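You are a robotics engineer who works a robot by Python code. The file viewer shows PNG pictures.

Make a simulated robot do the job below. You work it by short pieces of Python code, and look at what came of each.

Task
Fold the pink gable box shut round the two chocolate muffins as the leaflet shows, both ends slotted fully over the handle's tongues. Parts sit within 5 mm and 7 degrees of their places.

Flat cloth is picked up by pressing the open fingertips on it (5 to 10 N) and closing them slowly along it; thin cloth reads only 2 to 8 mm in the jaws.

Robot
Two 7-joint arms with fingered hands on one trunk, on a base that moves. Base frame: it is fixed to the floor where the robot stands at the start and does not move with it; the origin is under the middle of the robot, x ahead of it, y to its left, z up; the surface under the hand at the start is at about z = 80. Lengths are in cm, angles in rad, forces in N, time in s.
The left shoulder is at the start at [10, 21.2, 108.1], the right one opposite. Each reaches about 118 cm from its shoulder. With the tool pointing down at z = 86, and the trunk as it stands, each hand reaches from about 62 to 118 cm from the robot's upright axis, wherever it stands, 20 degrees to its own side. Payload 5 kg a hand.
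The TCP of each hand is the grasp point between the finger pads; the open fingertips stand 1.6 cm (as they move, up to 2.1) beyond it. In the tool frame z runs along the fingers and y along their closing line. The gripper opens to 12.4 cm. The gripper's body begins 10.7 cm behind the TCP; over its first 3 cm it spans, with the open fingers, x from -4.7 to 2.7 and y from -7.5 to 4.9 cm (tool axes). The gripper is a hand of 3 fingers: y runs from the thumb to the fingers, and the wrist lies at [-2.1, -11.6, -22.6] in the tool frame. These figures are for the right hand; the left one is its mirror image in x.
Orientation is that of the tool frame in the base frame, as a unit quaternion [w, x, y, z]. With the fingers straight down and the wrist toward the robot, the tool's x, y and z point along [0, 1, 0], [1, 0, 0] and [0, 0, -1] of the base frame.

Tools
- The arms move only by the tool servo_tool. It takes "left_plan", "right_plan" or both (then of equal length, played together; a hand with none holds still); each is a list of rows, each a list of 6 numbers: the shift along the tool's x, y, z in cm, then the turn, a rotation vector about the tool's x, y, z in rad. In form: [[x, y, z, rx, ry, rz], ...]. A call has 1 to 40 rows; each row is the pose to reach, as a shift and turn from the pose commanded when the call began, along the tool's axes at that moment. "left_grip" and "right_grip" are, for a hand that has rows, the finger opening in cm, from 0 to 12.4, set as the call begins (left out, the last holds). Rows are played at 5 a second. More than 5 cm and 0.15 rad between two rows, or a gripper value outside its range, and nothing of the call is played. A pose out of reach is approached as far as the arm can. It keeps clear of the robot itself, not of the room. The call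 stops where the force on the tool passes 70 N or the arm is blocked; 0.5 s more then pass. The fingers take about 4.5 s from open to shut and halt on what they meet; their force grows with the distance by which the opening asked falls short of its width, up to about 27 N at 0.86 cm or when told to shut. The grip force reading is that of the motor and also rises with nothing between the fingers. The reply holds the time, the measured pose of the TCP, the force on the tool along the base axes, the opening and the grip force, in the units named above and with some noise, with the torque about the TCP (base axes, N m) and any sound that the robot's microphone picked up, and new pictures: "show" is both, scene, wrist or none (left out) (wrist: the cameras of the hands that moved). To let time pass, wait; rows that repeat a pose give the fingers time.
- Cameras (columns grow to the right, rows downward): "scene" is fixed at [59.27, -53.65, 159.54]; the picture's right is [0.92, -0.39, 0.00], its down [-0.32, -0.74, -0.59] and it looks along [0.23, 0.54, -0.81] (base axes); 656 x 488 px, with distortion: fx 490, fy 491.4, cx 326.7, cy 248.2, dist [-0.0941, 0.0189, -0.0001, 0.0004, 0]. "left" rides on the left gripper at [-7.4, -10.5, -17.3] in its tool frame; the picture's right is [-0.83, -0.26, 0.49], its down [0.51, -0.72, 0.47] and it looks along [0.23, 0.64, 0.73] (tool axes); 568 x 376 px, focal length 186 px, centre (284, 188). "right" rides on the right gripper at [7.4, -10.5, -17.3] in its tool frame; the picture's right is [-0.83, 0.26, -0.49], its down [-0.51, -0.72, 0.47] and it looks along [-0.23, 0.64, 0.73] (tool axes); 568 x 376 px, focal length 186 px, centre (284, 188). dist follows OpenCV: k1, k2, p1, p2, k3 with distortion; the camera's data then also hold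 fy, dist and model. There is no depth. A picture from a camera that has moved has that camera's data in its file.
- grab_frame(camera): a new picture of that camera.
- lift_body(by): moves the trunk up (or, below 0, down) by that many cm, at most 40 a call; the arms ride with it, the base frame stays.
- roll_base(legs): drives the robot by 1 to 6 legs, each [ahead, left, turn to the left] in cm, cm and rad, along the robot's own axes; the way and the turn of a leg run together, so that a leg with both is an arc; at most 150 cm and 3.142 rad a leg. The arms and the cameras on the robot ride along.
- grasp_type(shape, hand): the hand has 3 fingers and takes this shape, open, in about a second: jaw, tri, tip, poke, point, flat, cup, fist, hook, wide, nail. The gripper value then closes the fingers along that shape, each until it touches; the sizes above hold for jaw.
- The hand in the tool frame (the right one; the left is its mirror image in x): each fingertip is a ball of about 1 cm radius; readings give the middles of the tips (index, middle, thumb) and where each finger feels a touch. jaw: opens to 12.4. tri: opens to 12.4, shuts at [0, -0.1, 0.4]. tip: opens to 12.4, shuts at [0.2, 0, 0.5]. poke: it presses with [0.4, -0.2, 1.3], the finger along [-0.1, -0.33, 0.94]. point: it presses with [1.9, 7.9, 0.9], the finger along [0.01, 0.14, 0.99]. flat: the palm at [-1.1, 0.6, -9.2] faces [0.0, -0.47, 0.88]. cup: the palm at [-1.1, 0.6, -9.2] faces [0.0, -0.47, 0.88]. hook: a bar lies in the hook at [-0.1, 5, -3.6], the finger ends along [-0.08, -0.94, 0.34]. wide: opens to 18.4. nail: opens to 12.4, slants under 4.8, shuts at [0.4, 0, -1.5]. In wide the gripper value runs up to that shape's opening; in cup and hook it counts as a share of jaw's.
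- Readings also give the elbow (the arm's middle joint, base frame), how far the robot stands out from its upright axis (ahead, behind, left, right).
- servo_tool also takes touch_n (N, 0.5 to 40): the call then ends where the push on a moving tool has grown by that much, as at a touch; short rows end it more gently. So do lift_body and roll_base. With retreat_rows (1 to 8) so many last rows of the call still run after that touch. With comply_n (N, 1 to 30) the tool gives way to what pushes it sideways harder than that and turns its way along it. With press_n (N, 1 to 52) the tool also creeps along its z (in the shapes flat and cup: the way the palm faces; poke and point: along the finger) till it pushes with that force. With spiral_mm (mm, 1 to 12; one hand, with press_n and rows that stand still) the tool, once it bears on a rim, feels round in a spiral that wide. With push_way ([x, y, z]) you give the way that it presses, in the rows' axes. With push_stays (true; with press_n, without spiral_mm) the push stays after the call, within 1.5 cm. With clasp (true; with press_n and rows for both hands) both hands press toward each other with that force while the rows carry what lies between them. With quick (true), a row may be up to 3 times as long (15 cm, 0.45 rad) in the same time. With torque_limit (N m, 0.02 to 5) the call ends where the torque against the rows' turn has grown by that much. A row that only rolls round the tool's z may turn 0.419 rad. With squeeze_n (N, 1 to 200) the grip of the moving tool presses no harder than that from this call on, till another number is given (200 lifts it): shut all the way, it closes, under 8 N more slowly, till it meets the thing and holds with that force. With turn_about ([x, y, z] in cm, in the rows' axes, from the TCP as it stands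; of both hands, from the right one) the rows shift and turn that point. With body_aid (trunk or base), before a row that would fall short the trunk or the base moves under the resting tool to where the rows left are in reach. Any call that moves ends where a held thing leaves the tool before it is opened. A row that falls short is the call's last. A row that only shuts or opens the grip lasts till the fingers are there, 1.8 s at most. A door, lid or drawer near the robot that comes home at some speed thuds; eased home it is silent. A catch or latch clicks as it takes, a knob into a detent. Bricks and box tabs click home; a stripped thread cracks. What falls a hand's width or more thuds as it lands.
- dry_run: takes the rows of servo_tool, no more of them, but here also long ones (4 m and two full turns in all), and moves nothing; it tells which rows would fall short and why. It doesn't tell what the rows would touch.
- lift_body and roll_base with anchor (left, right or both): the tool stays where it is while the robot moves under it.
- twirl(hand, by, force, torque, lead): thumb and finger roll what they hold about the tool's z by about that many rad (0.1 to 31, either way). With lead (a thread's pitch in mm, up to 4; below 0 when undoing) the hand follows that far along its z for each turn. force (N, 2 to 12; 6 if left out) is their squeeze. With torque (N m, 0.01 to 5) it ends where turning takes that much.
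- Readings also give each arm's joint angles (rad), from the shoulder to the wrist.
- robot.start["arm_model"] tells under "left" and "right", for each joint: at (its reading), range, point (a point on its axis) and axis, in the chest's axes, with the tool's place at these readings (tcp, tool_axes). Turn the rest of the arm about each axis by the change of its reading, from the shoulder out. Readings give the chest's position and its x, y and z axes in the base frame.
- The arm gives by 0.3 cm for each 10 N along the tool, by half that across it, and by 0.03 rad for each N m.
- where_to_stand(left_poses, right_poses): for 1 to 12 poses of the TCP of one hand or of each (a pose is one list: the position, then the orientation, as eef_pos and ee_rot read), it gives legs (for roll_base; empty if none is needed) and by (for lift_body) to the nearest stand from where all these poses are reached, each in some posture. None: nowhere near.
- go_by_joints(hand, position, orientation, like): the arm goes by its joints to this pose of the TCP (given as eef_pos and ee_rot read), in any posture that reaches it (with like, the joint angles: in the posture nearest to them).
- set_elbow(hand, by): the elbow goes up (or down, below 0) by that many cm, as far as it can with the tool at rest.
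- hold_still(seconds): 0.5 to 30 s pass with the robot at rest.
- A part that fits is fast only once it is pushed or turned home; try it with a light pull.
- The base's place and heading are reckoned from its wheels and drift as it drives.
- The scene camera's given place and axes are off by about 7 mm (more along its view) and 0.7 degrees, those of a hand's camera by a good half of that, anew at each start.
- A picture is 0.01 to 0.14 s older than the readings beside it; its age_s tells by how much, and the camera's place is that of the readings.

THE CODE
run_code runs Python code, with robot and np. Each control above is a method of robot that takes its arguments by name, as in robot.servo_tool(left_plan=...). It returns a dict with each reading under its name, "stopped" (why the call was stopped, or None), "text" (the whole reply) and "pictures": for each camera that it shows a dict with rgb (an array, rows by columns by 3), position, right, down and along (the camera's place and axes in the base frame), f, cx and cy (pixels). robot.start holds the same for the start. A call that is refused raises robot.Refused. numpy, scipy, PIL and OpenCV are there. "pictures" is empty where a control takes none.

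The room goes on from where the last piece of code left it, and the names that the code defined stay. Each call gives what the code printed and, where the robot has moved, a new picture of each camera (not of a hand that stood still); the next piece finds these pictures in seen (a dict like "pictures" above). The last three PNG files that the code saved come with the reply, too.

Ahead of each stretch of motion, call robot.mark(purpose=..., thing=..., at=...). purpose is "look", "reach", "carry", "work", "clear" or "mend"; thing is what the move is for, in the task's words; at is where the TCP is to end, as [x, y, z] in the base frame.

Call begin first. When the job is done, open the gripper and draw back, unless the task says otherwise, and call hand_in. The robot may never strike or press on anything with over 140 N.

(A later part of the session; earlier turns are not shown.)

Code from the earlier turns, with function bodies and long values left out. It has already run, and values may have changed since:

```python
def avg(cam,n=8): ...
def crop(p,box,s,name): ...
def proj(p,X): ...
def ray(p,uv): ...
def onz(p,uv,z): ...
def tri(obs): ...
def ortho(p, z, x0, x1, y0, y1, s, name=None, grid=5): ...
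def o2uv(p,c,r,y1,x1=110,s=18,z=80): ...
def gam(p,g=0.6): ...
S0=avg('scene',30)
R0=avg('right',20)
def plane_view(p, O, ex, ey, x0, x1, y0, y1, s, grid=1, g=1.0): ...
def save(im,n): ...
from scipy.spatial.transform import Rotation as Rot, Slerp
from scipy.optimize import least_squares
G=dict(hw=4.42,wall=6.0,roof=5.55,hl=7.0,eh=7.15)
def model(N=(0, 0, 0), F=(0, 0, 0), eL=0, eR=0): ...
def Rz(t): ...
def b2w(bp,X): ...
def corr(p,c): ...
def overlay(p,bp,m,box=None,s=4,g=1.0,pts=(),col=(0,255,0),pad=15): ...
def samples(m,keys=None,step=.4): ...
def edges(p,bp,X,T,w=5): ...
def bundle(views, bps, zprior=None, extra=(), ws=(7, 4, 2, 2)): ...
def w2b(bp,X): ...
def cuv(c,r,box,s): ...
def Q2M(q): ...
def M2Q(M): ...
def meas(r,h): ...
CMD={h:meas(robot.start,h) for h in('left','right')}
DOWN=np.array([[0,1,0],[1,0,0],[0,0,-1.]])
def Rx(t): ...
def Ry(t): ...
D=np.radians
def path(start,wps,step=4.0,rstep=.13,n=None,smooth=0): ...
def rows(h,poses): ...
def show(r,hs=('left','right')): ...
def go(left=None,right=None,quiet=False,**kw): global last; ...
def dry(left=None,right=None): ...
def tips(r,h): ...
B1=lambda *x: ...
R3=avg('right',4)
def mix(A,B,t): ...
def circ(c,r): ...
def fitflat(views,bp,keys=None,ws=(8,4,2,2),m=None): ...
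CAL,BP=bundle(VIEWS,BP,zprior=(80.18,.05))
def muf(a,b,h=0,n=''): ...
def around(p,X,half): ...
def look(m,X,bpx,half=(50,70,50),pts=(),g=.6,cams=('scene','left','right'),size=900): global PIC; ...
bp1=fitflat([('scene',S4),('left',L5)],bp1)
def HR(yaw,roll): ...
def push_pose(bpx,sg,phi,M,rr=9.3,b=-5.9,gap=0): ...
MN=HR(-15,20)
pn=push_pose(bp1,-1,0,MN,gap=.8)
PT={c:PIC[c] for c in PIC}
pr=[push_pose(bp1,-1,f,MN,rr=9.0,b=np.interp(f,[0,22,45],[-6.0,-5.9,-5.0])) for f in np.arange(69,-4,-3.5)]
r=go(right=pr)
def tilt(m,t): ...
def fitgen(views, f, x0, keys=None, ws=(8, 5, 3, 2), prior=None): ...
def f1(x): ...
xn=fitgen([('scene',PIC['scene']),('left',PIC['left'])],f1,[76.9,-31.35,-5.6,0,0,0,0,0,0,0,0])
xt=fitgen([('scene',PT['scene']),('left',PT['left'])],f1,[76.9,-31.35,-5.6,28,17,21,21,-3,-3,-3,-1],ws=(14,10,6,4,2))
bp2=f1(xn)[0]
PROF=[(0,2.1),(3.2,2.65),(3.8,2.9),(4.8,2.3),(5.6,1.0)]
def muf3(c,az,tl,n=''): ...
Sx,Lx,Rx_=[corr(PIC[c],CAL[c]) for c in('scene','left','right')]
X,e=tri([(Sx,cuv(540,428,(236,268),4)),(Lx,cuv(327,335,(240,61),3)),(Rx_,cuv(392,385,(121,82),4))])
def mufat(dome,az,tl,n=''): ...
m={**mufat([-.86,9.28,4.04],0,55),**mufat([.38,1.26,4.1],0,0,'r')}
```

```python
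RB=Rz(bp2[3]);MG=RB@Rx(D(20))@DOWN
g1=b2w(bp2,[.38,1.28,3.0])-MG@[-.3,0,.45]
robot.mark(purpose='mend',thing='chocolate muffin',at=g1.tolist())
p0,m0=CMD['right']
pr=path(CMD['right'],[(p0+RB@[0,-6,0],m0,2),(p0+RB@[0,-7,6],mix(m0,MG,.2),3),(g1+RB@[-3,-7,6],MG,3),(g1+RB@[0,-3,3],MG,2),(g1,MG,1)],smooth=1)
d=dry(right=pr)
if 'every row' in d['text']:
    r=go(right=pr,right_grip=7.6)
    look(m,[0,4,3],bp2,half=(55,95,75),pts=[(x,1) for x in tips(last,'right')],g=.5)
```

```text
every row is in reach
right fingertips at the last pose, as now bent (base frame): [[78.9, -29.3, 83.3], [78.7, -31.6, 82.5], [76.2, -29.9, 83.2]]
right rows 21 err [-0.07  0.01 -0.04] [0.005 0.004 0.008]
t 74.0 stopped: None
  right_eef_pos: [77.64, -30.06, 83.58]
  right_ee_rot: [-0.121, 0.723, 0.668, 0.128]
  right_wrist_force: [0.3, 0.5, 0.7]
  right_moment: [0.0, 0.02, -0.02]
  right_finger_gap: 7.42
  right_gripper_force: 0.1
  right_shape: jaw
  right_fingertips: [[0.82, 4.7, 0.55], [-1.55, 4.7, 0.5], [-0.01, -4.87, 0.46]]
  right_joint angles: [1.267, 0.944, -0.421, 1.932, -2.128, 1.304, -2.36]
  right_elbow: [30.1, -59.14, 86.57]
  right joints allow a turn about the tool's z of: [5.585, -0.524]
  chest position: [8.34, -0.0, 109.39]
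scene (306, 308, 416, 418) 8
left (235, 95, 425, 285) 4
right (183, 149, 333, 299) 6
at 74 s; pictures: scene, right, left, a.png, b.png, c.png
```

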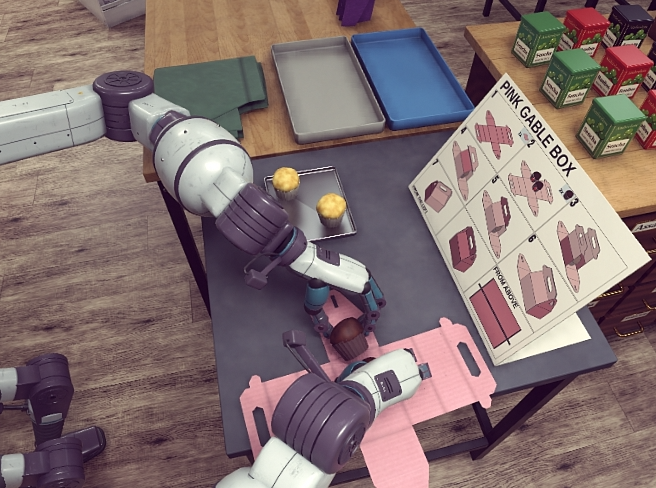

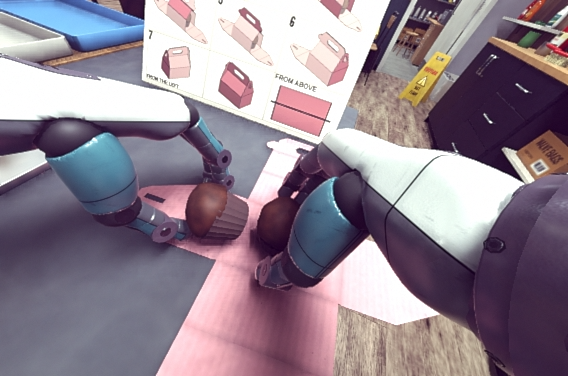

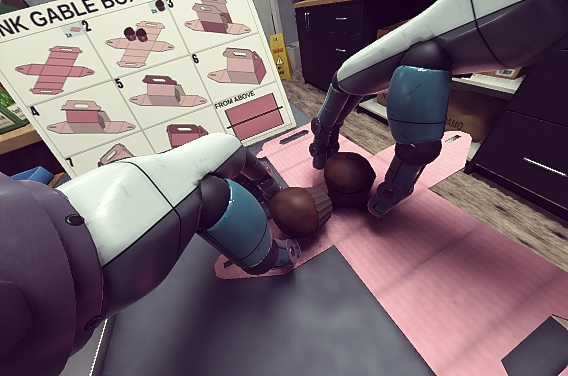

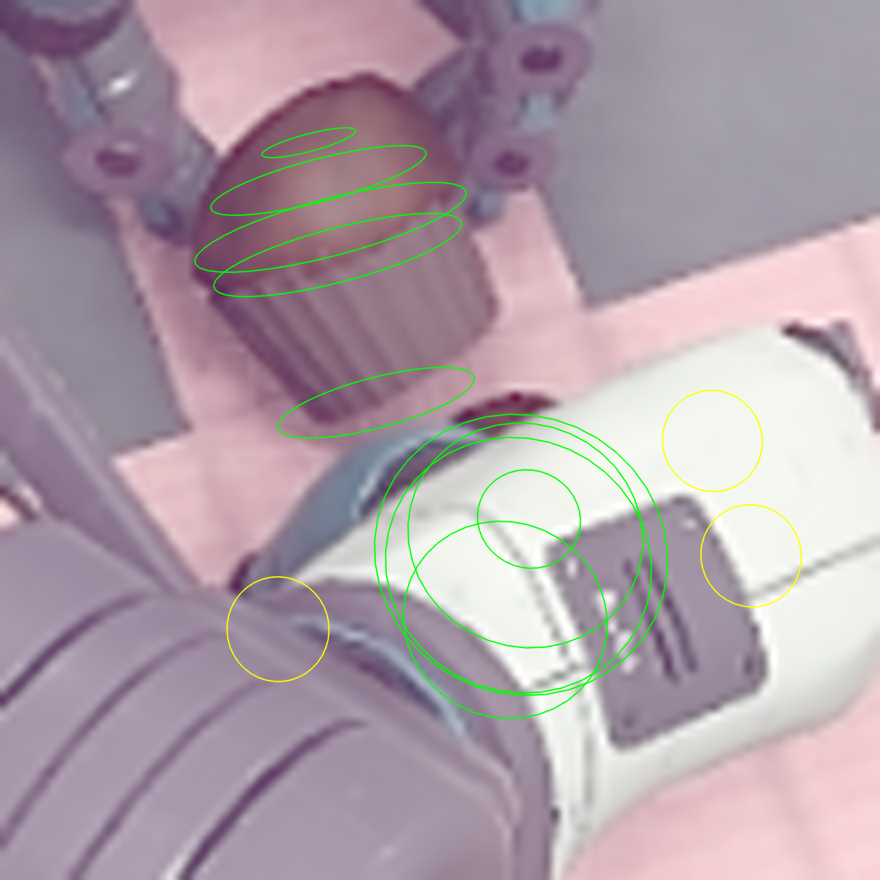

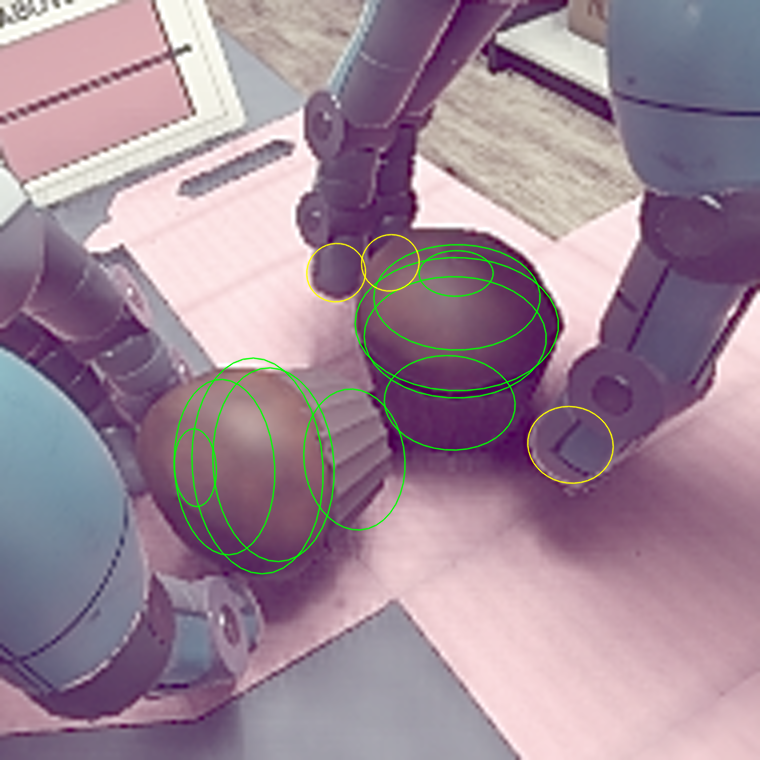

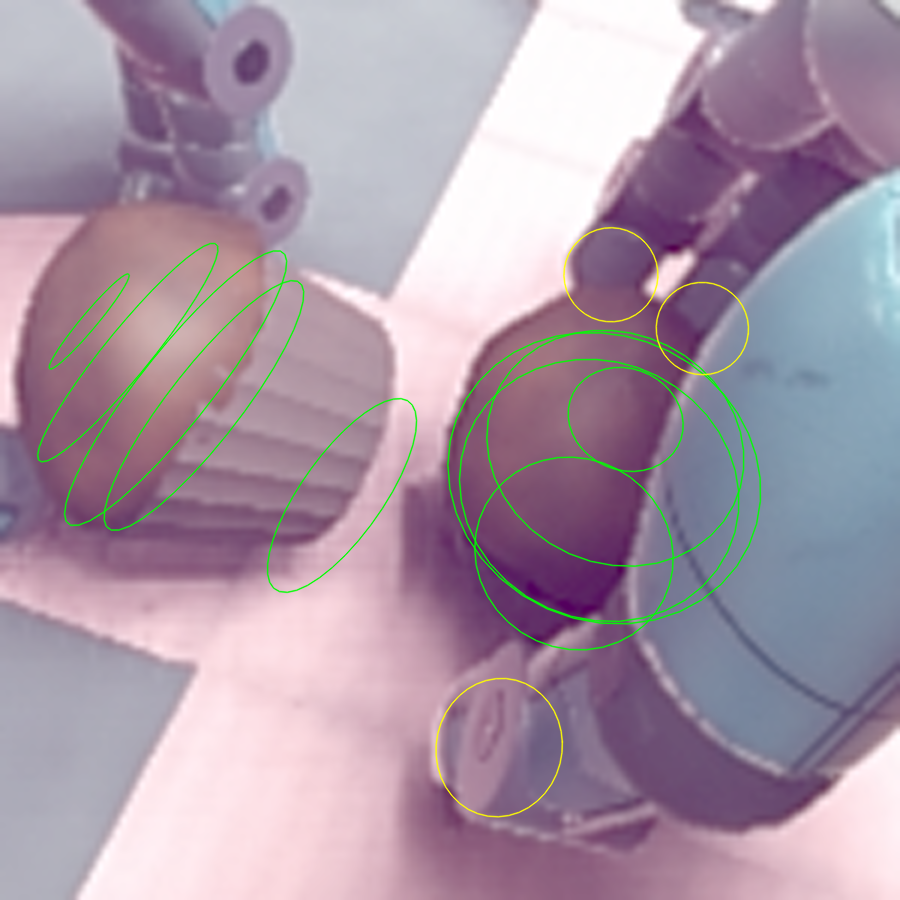

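```python
MFL=model(N=(4,4,8),F=(1,1,1))
for c in PIC: fitflat([(c,PIC[c])],bp2,m=MFL)
r=go(right=[(CMD['right'][0]+[.2,0,0],MG)]*6,right_grip=3.8,squeeze_n=4.5)
if 4.2<r['right_finger_gap']<5.6 and r['right_gripper_force']>2:
    p0=CMD['right'][0];tp=p0+RB@[-.45,-4.6,0]
    robot.mark(purpose='mend',thing='chocolate muffin',at=tp.tolist())
    r=go(right=path(CMD['right'],[(p0+[0,0,.9],MG,.5),(tp+[0,0,.9],MG,1),(tp+[0,0,.5],MG,.4)]))
    look({**MFL,**muf(0,-3.3,.5)},[0,-3.3,2],bp2,half=(55,75,75),g=.5)
    for c in PIC: fitflat([(c,PIC[c])],bp2,m=MFL)
```

```text
['scene'] 225 0.2 [ 77.25  -31.442  80.115  -0.083   0.994]
['left'] 191 0.31 [ 77.236 -31.435  80.115  -0.092   0.994]
['right'] 94 0.36 [ 77.434 -31.298  80.115  -0.085   0.994]
right rows 6 err [-0.14 -0.08 -0.22] [0.005 0.004 0.008]
t 75.7 stopped: None
  right_eef_pos: [77.77, -30.15, 83.4]
  right_ee_rot: [-0.121, 0.723, 0.668, 0.128]
  right_wrist_force: [-1.1, -0.1, -0.2]
  right_mean force: [-0.02, 0.03, 0.2]
  right_moment: [-0.01, 0.01, 0.0]
  right_finger_gap: 4.76
  right_gripper_force: 4.1
  right_shape: jaw
  right_fingertips: [[0.76, 3.3, 0.52], [-1.63, 3.07, 0.5], [0.01, -3.63, 0.44]]
  right_touch: [[0.79, 2.62, 0.36], [-1.28, 2.26, 0.43], [0.06, -2.69, 0.2]]
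  right_joint angles: [1.271, 0.941, -0.422, 1.925, -2.129, 1.302, -2.363]
  right_elbow: [30.01, -59.05, 86.33]
  right joints allow a turn about the tool's z of: [5.585, -0.524]
  chest position: [8.34, -0.01, 109.39]
right rows 8 err [-0.06 -0.09 -0.19] [-0.003  0.007  0.007]
t 77.7 stopped: None
  right_eef_pos: [77.0, -34.7, 83.93]
  right_ee_rot: [-0.119, 0.724, 0.668, 0.124]
  right_wrist_force: [-0.5, -0.8, -1.3]
  right_moment: [0.02, -0.03, -0.03]
  right_finger_gap: 4.43
  right_gripper_force: 4.8
  right_shape: jaw
  right_fingertips: [[0.81, 3.18, 0.49], [-1.6, 2.96, 0.48], [0.01, -3.35, 0.35]]
  right_touch: [[0.7, 2.41, 0.38], [-1.11, 2.24, 0.39], [0.1, -2.49, 0.22]]
  right_joint angles: [1.227, 1.009, -0.365, 1.904, -2.058, 1.278, -2.429]
  right_elbow: [27.94, -60.94, 87.91]
  right joints allow a turn about the tool's z of: [5.76, -0.349]
  chest position: [8.34, -0.01, 109.38]
scene (322, 352, 432, 462) 8
left (302, 95, 452, 245) 6
right (203, 159, 353, 309) 6
['scene'] 209 0.23 [ 77.251 -31.447  80.115  -0.082   0.994]
['left'] 170 0.32 [ 77.238 -31.417  80.115  -0.092   0.994]
['right'] 159 0.36 [ 77.272 -31.488  80.115  -0.082   0.994]
at 78 s; pictures: scene, right, a.png, b.png, c.png
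```

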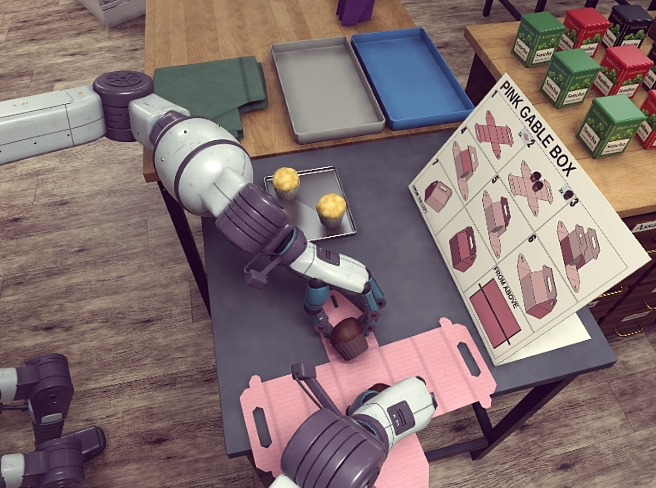

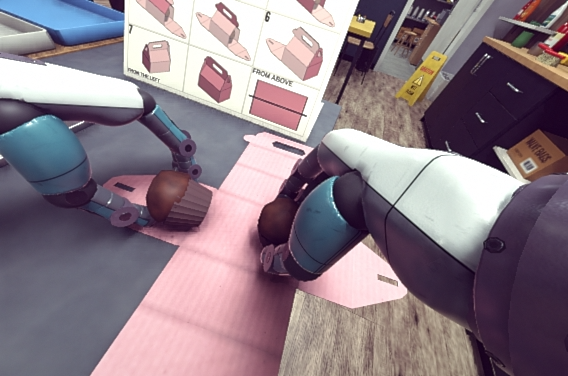

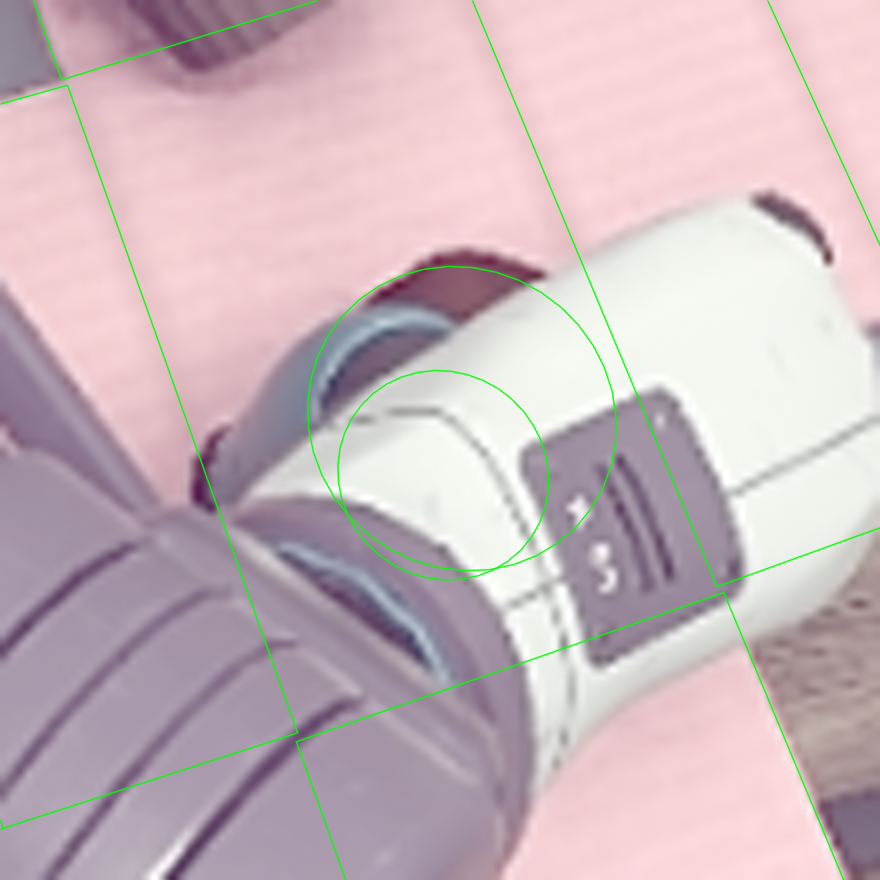

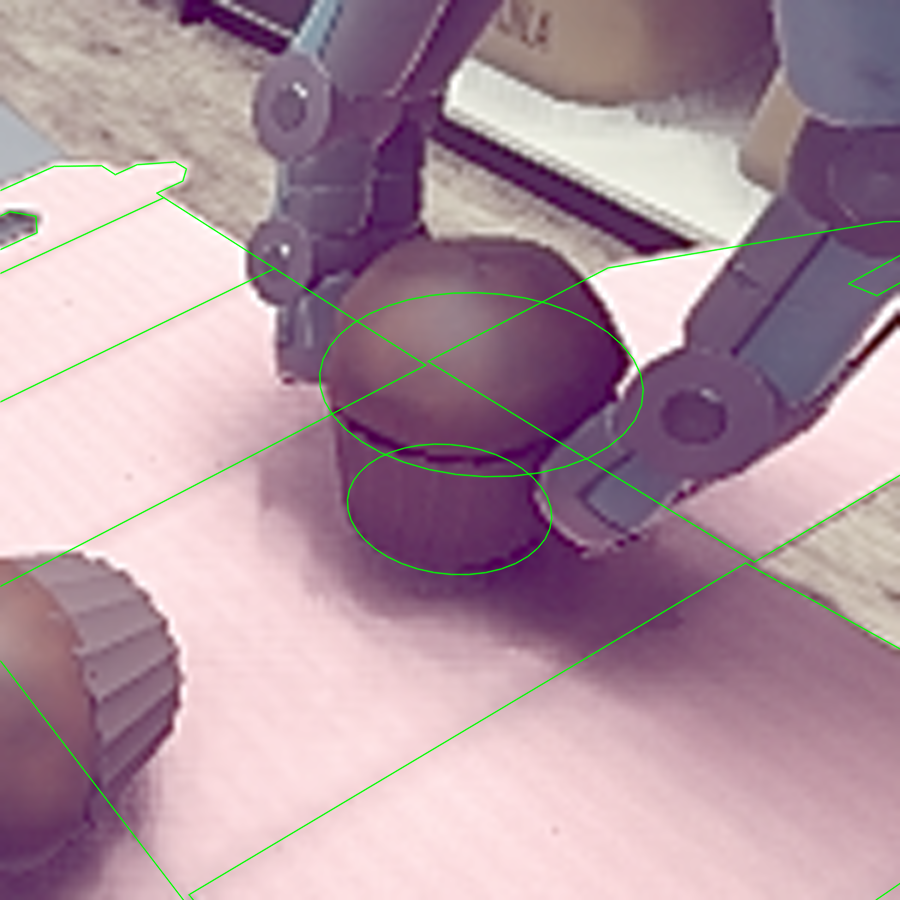

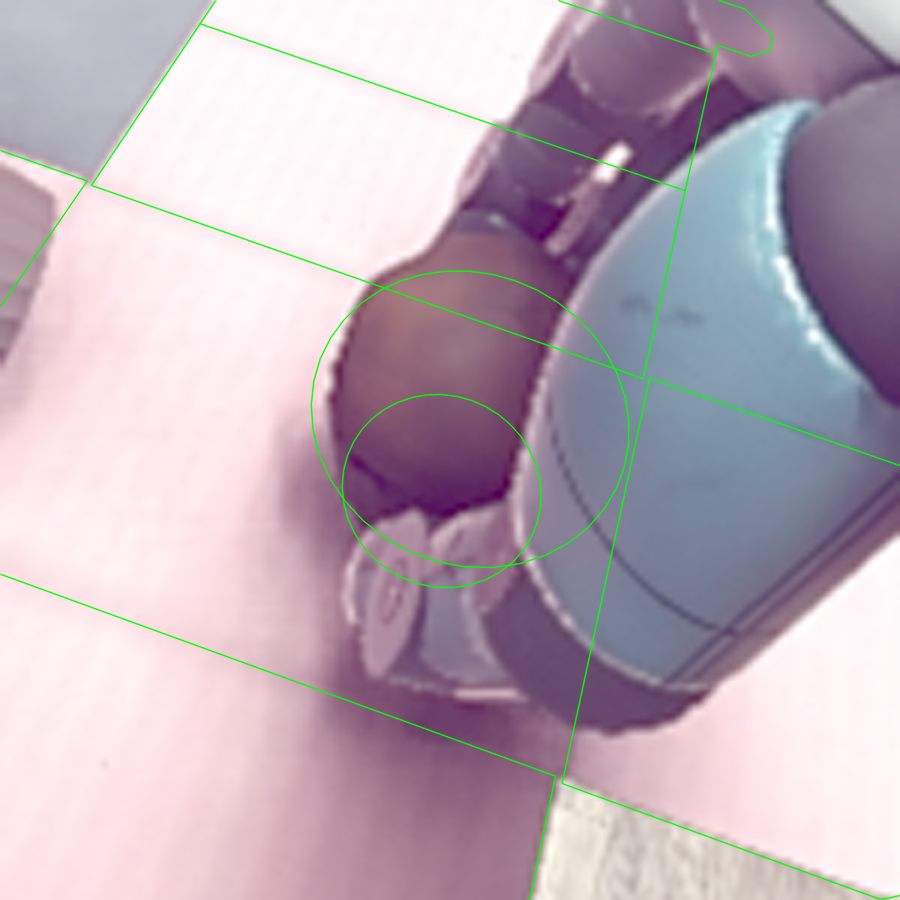

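```python
p0=CMD['right'][0];tp=p0+[-.12,0,-.55]
r=go(right=path(CMD['right'],[(tp,MG,.2)]),touch_n=2.5,quiet=True)
r=go(right=[CMD['right']],right_grip=7.6,quiet=True)
r=go(right=path(CMD['right'],[(tp+RB@[0,-4,3],MG,1.5),(tp+RB@[-3,-10,5],RB@Rx(D(40))@DOWN,2.5)]),quiet=True)
az=D(18);ax=RB@Rz(az)@[1,0,0];piv=b2w(bp2,[0,7.6,0]);mid=b2w(bp2,[-.45,10.7,1.9])
CMD['left']=meas(r,'left');p0,m0=CMD['left']
pl=[]
for t in np.linspace(0,1,15)[1:]:
    R1_=Rot.from_rotvec(ax*D(50)*t).as_matrix();R2_=Rot.from_rotvec(ax*D(20)*t).as_matrix()
    pl.append((piv+R1_@(mid-piv)+R2_@(p0-mid),R2_@m0))
robot.mark(purpose='mend',thing='chocolate muffin',at=pl[-1][0].tolist())
r=go(left=pl)
print(w2b(bp2,tips(r,'left')))
look({**MFL,**muf(0,-3.3,0),**muf(0,3.3,0,'l')},[0,3,2],bp2,half=(75,110,90),g=.6)
```

```text
right rows 3 err [-0.08 -0.18  0.03] [-0.003  0.01   0.008]
right rows 1 err [-0.08 -0.18  0.05] [-0.002  0.005  0.007]
right rows 7 err [-0.05  0.02 -0.08] [-0.     0.006  0.007]
left rows 14 err [ 0.01  0.   -0.35] [0.    0.001 0.002]
t 85.5 stopped: None
  left_eef_pos: [78.54, -22.81, 83.68]
  left_ee_rot: [-0.021, 0.802, 0.595, -0.043]
  left_wrist_force: [0.2, -0.8, 0.8]
  left_moment: [0.03, -0.01, 0.02]
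  left_finger_gap: 4.14
  left_gripper_force: 0.1
  left_shape: jaw
  left_fingertips: [[-0.83, 3.02, 0.45], [1.44, 2.92, 0.42], [-0.04, -3.1, 0.31]]
  left_joint angles: [2.091, 0.159, -1.449, 1.532, 0.977, -1.365, 1.108]
  left_elbow: [57.52, 25.17, 103.0]
  left joints allow a turn about the tool's z of: [2.443, -2.094]
  chest position: [8.39, 0.0, 109.25]
[[ 3.33594384  7.29714445  2.91590202]
 [ 3.70746196  9.55293683  2.85397094]
 [-2.49126028  9.3560306   3.54407013]]
scene (288, 296, 438, 446) 6
left (214, 92, 434, 312) 4
right (112, 126, 292, 306) 5
at 85 s; pictures: scene, right, left, a.png, b.png, c.png
```

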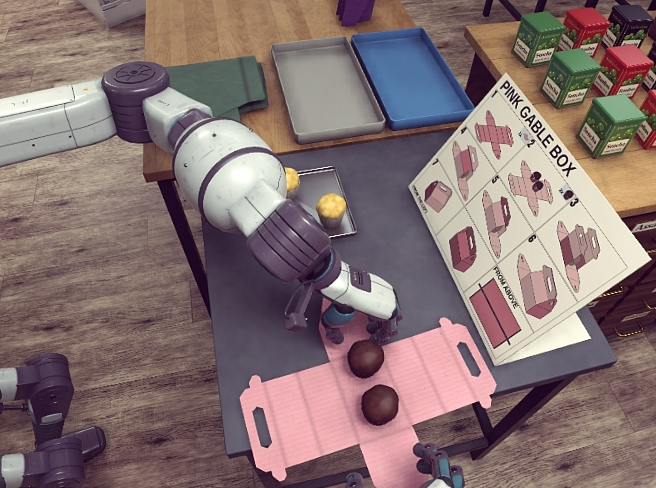

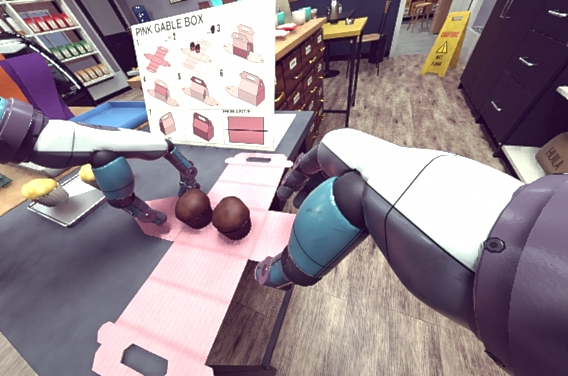

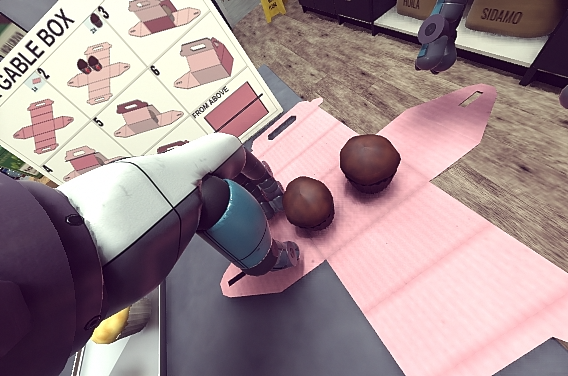

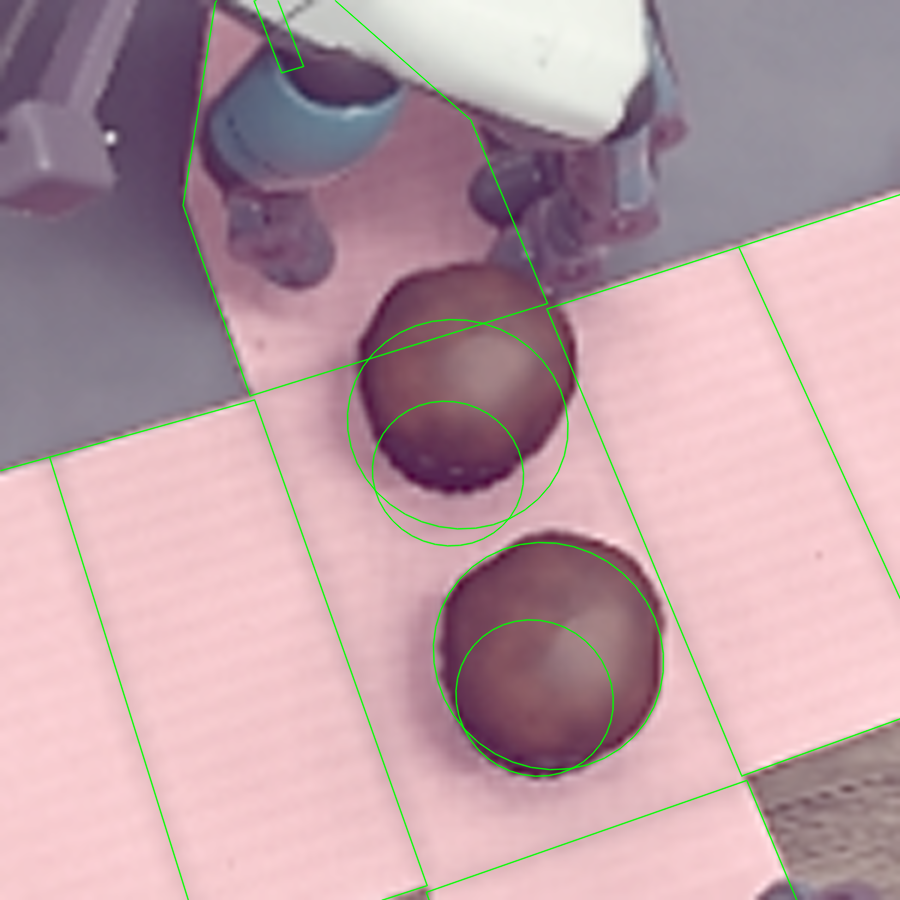

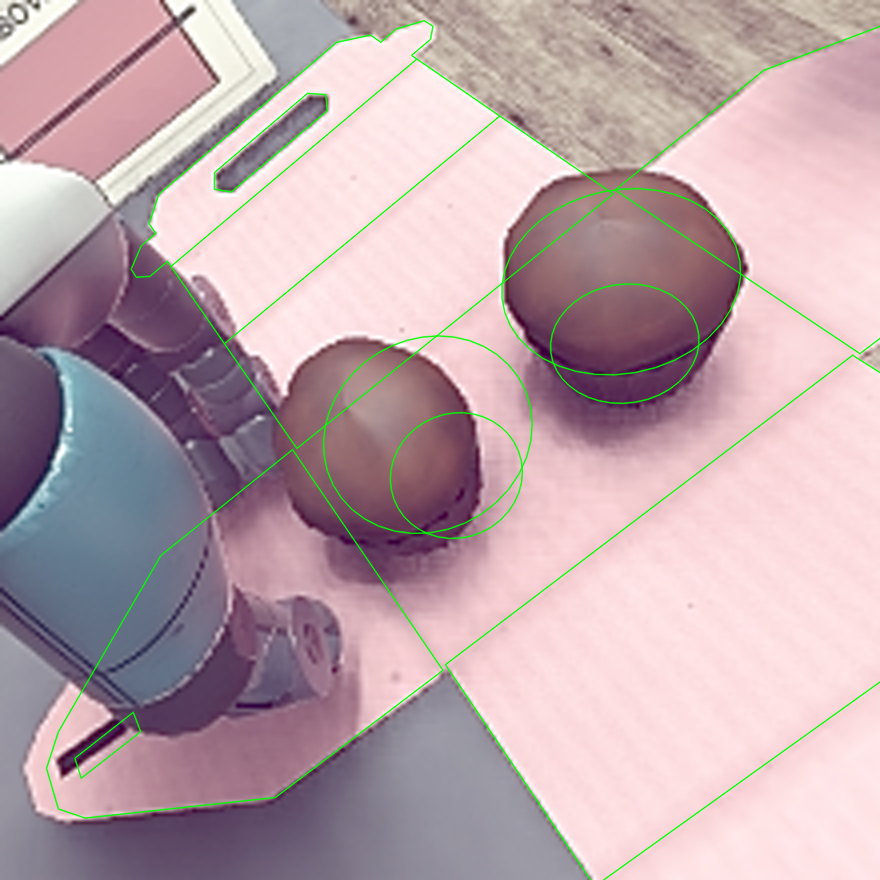

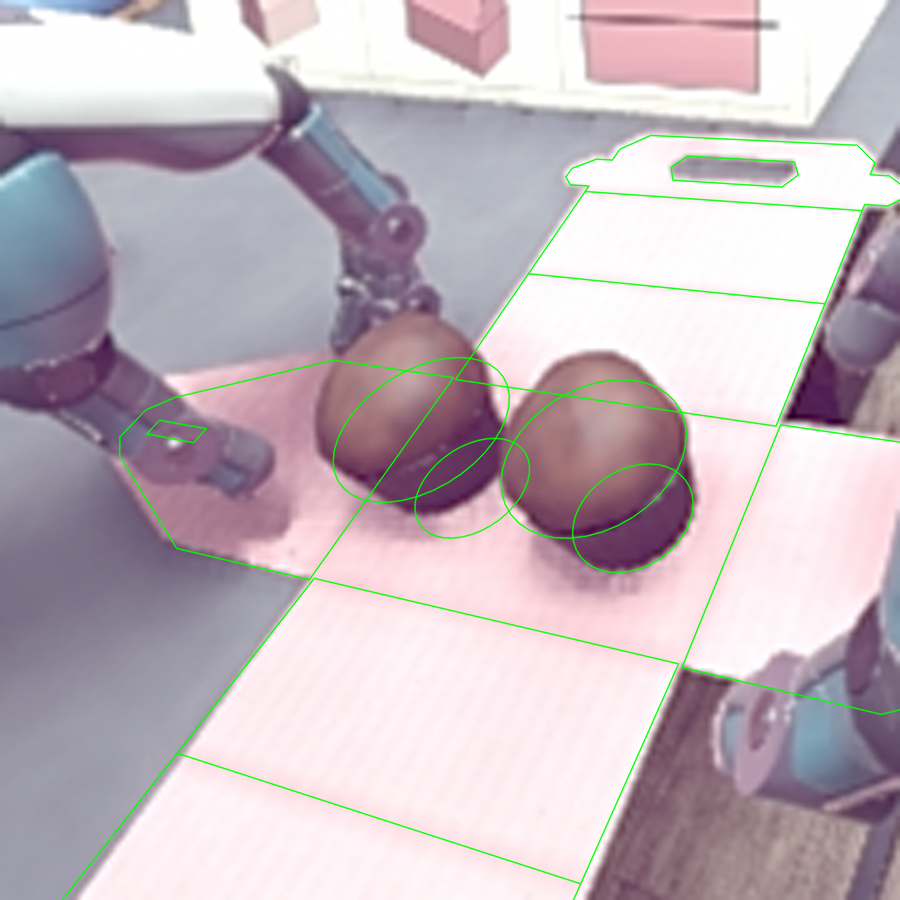

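```python
Sx,Lx,Rx_=[corr(PIC[c],CAL[c]) for c in('scene','left','right')]
X2=w2b(bp2,tri([(Sx,cuv(468,368,(288,296),6)),(Lx,cuv(378,438,(214,92),4)),(Rx_,cuv(404,396,(112,126),5))])[0])
X1=w2b(bp2,tri([(Sx,cuv(552,650,(288,296),6)),(Lx,cuv(625,268,(214,92),4)),(Rx_,cuv(596,443,(112,126),5))])[0]);print(X2,X1)
MP=Rz(D(-12))@RB@DOWN
g2=b2w(bp2,[X2[0],X2[1],2.95])-MP@[.25,0,.45]+[0,0,.25]
r=go(left=[CMD['left']]*4+path(CMD['left'],[(g2,MP,.7)]),left_grip=7.6,quiet=True)
r=go(left=[CMD['left']],left_grip=3.8,squeeze_n=4.5)
if 4.2<r['left_finger_gap']<5.6 and r['left_gripper_force']>2:
    tp=g2+RB@[-X2[0],3.3-X2[1],0]
    r=go(left=path(CMD['left'],[(g2+[0,0,.7],MP,.4),(tp+[0,0,.6],MP,.6)]))
    look({**MFL,**muf(0,-3.3,0),**muf(0,3.3,.55,'l')},[0,3,2],bp2,half=(55,75,60),g=.6)
```

```text
[0.69844364 4.45645318 3.94375013] [-0.03719636 -3.48682484  4.147542  ]
left rows 11 err [ 0.07  0.07 -0.25] [-0.006  0.001  0.002]
left rows 1 err [ 0.07  0.09 -0.24] [-0.006  0.001  0.002]
t 90.3 stopped: None
  left_eef_pos: [78.28, -27.23, 83.51]
  left_ee_rot: [0.002, 0.803, 0.596, -0.002]
  left_wrist_force: [0.0, -0.2, 0.4]
  left_mean force: [-0.16, 0.04, -0.1]
  left_moment: [0.0, -0.01, 0.04]
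  left_finger_gap: 4.86
  left_gripper_force: 4.1
  left_shape: jaw
  left_fingertips: [[-0.93, 3.27, 0.53], [1.6, 3.46, 0.34], [0.02, -3.51, 0.38]]
  left_touch: [[-0.63, 2.48, 0.26], [1.28, 2.53, 0.29], [0.16, -2.62, 0.2]]
  left_joint angles: [2.103, 0.077, -1.491, 1.508, 0.873, -1.36, 1.176]
  left_elbow: [57.81, 21.46, 103.51]
  left joints allow a turn about the tool's z of: [2.443, -1.745]
  chest position: [8.37, 0.0, 109.3]
left rows 5 err [-0.   -0.2  -0.31] [-0.006  0.001  0.002]
t 91.7 stopped: None
  left_eef_pos: [77.41, -28.61, 84.04]
  left_ee_rot: [0.002, 0.803, 0.596, -0.002]
  left_wrist_force: [0.5, -0.4, -0.9]
  left_moment: [-0.01, -0.04, -0.01]
  left_finger_gap: 4.62
  left_gripper_force: 4.5
  left_shape: jaw
  left_fingertips: [[-0.92, 3.19, 0.47], [1.58, 3.32, 0.46], [-0.01, -3.37, 0.29]]
  left_touch: [[-0.65, 2.47, 0.3], [1.33, 2.56, 0.4], [0.25, -2.45, 0.19]]
  left_joint angles: [2.105, 0.054, -1.484, 1.506, 0.871, -1.379, 1.187]
  left_elbow: [57.65, 20.39, 103.42]
  left joints allow a turn about the tool's z of: [2.443, -1.745]
  chest position: [8.38, -0.02, 109.3]
scene (308, 316, 418, 426) 8
left (211, 154, 361, 304) 6
right (142, 156, 262, 276) 7
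at 92 s; pictures: scene, left, a.png, b.png, c.png
```

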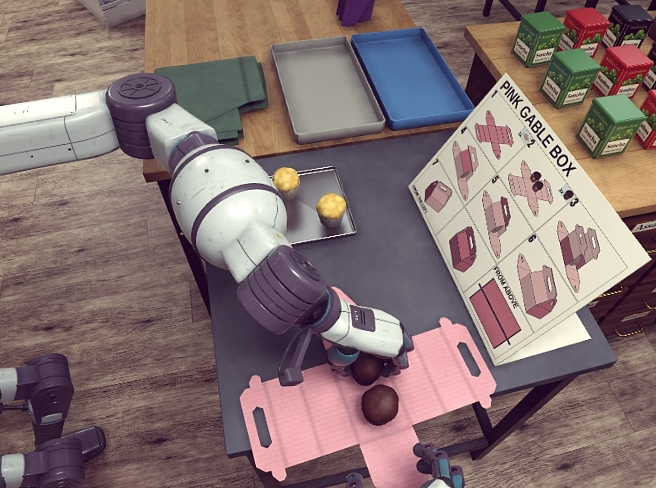

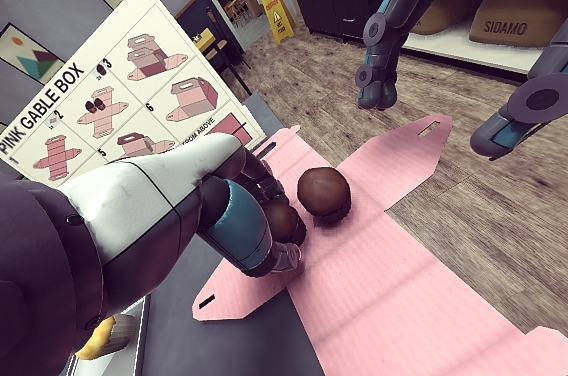

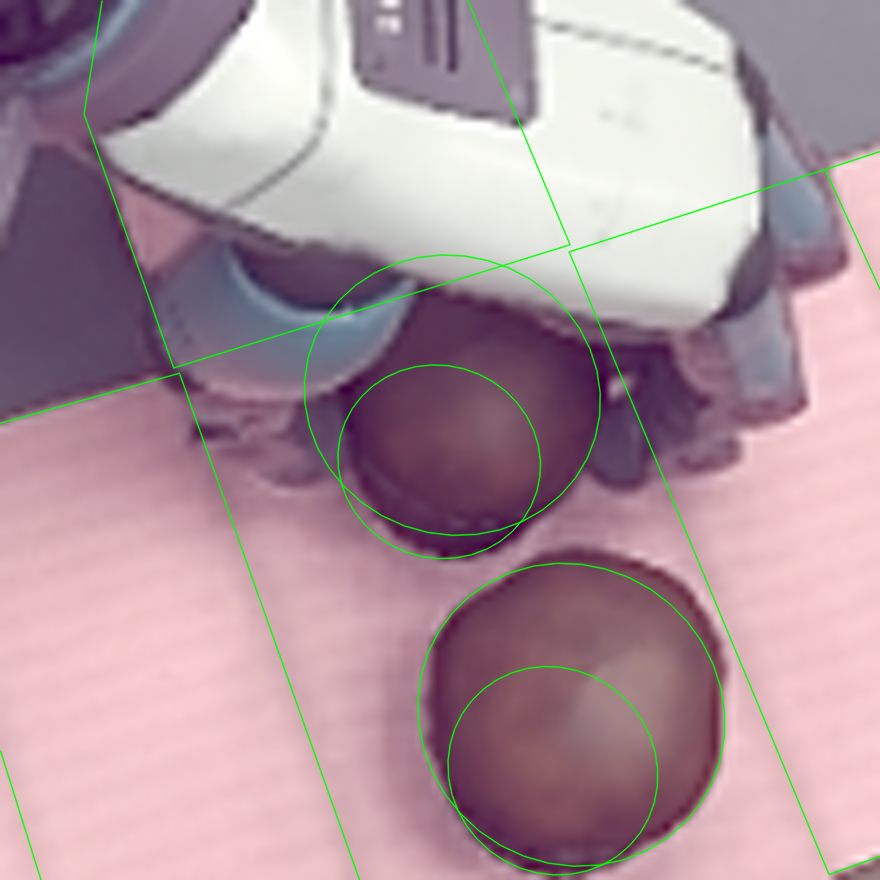

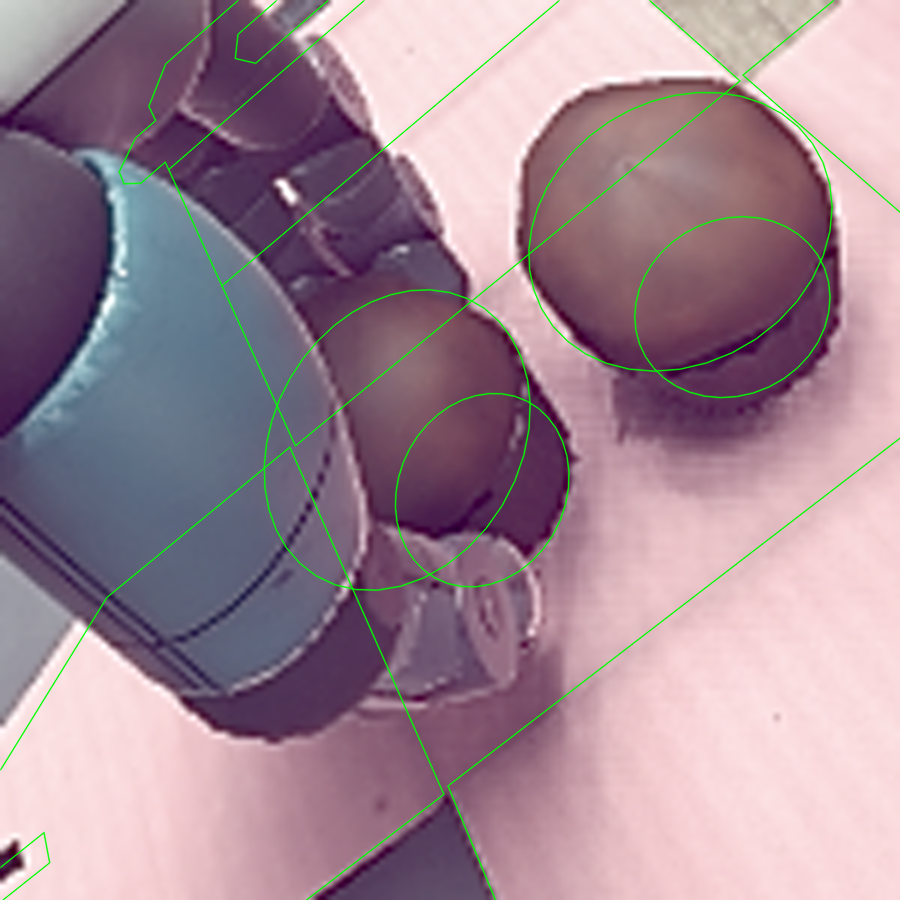

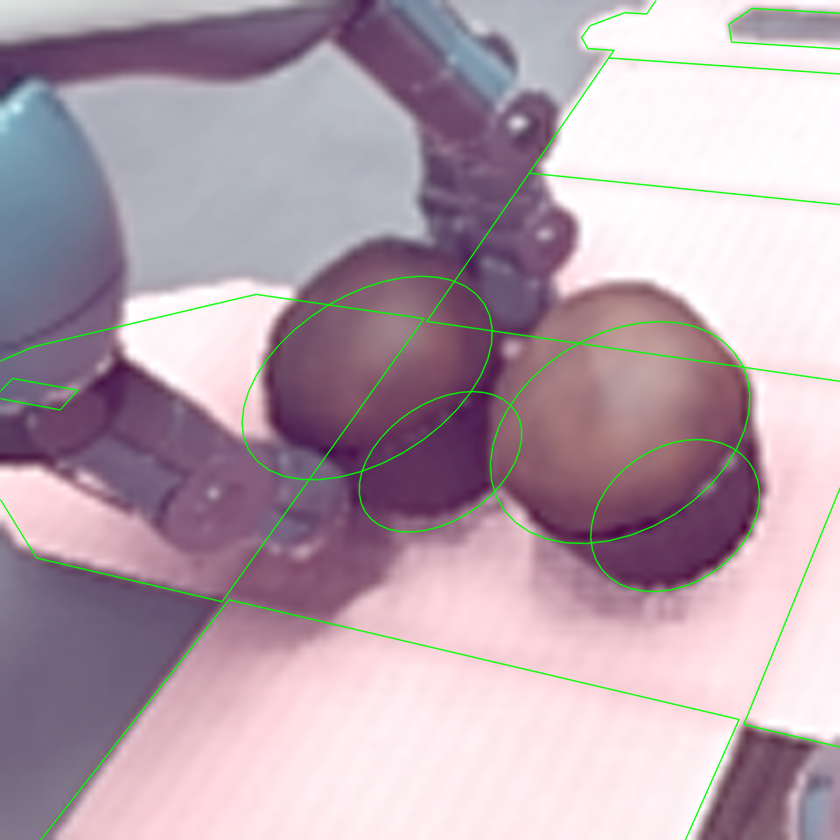

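```python
p0,m0=CMD['left'];tp=p0+RB@[-.25,0,-.55]
r=go(left=path(CMD['left'],[(tp,m0,.2)]),touch_n=2.5,quiet=True);print(r['stopped'])
r=go(left=[CMD['left']],left_grip=9.0,quiet=True)
look({**MFL,**muf(0,-3.3,0),**muf(0,3.3,0,'l')},[0,3,2],bp2,half=(75,110,90),g=.6)
def f2(x): return np.array([x[0],x[1],bp1[2],D(x[2]),bp1[4]]),tilt(model(N=x[4:7],F=x[7:10],eR=x[10],eL=x[11]),x[3])
PRI=[3,3,10,10]+[20]*8
xn=fitgen([(c,PIC[c]) for c in PIC],f2,[77.25,-31.43,-4.8,0,4,4,8,1,1,1,0,8],prior=PRI,ws=(6,4,2));bp2=f2(xn)[0];RB=Rz(bp2[3])
S0c=corr(S0,CAL['scene']);R0c=corr(R0,CAL['right']);R3c=corr(R3,CAL['right'])
EDGE=[onz(S0c,uv,80) for uv in (cuv(65,878,(212,235),4),cuv(530,768,(212,235),4),cuv(1090,642,(212,235),4))]+[onz(R0c,uv,80) for uv in (cuv(660,1100,(126,130),6),cuv(870,718,(126,130),6))]+[onz(R3c,uv,80) for uv in ((263,375),(283,288),(322,125),(331,90))]
print(w2b(bp2,np.array(EDGE)).round(2))
TL=np.array([[-.85,5.4,.5],[1.55,5.45,.47],[0,-5.55,.35]])
def holdM(yaw,lean,TL):
    best=None
    for pit in np.arange(-15,15,.1):
        M=Rz(D(yaw))@Ry(D(pit))@Rx(D(-lean))@DOWN;T=TL@M.T;e=abs((T[1,2]-1.3)-(T[2,2]-1.5))
        if best is None or e<best[0]: best=(e,M,T)
    return best[1],best[2]
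M,T=holdM(35,30,TL);ph=np.array([-6,4.8,1.65])-T[2];print(ph,T+ph)
MH2=RB@M;ph2=b2w(bp2,ph)
p0,m0=CMD['left']
pl=path(CMD['left'],[(p0+RB@[0,4,3],m0,1.5),(ph2+RB@[0,1,3.5],mix(m0,MH2,.8),1.5),(ph2+[0,0,1.2],MH2,1.2)],smooth=1)
dry(left=pl+[(ph2,MH2)])
PK=np.array([.45,.1,.36])
def ball(bpx,x,M): return b2w(bpx,x)-M@PK,M
def wallpt(sg,phi,rr,b,off=1.1):
    t=D(phi);return np.array([sg*G['hw'],b,0])+rr*np.array([sg*np.cos(t),0,np.sin(t)])-off*np.array([-sg*np.sin(t),0,np.cos(t)])
MF=HR(-8,25)
dry(right=[ball(bp2,[12,-14,7],MF),ball(bp2,[17.3,-12,-2],MF),ball(bp2,[17.3,-7.8,-2],MF)]+[ball(bp2,wallpt(1,f,10,-5),MF) for f in(30,60,90,118)]);
```

```text
left rows 4 err [ 0.14 -0.   -0.28] [-0.006  0.001  0.002]
None
left rows 1 err [ 0.12  0.01 -0.3 ] [-0.006  0.001  0.002]
scene (288, 296, 438, 446) 6
left (175, 116, 395, 336) 4
right (112, 126, 292, 306) 5
[223, 174, 155] 0.27 [ 77.22 -31.46  -4.88  -0.92   2.19   0.89   1.56   3.94  -0.21   1.29   1.22   5.44]
[[-24.06  -2.33  -0.12]
 [ -5.73  -3.84  -0.12]
 [ 17.81  -6.45  -0.12]
 [-20.03  -2.64  -0.12]
 [ -5.87  -4.07  -0.12]
 [-13.    -3.49  -0.12]
 [ -6.7   -3.89  -0.12]
 [ 25.22  -6.2   -0.12]
 [ 44.32  -7.76  -0.12]]
[-1.57771967  8.11014958  2.29136293] [[ 3.40346761 10.39418228  2.61302728]
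 [ 2.30229933 12.1787799   1.44425026]
 [-6.          4.8         1.65      ]]
every row is in reach
left fingertips at the last pose, as now bent (base frame): [[81.6, -21.5, 82.4], [80.6, -19.5, 81.2], [71.6, -26.2, 81.4]]
every row is in reach
right fingertips at the last pose, as now bent (base frame): [[81.7, -37.4, 87.8], [80.7, -37.1, 85.5], [72.9, -35.5, 91.0]]
at 95 s; pictures: scene, left, a.png, b.png, c.png
```

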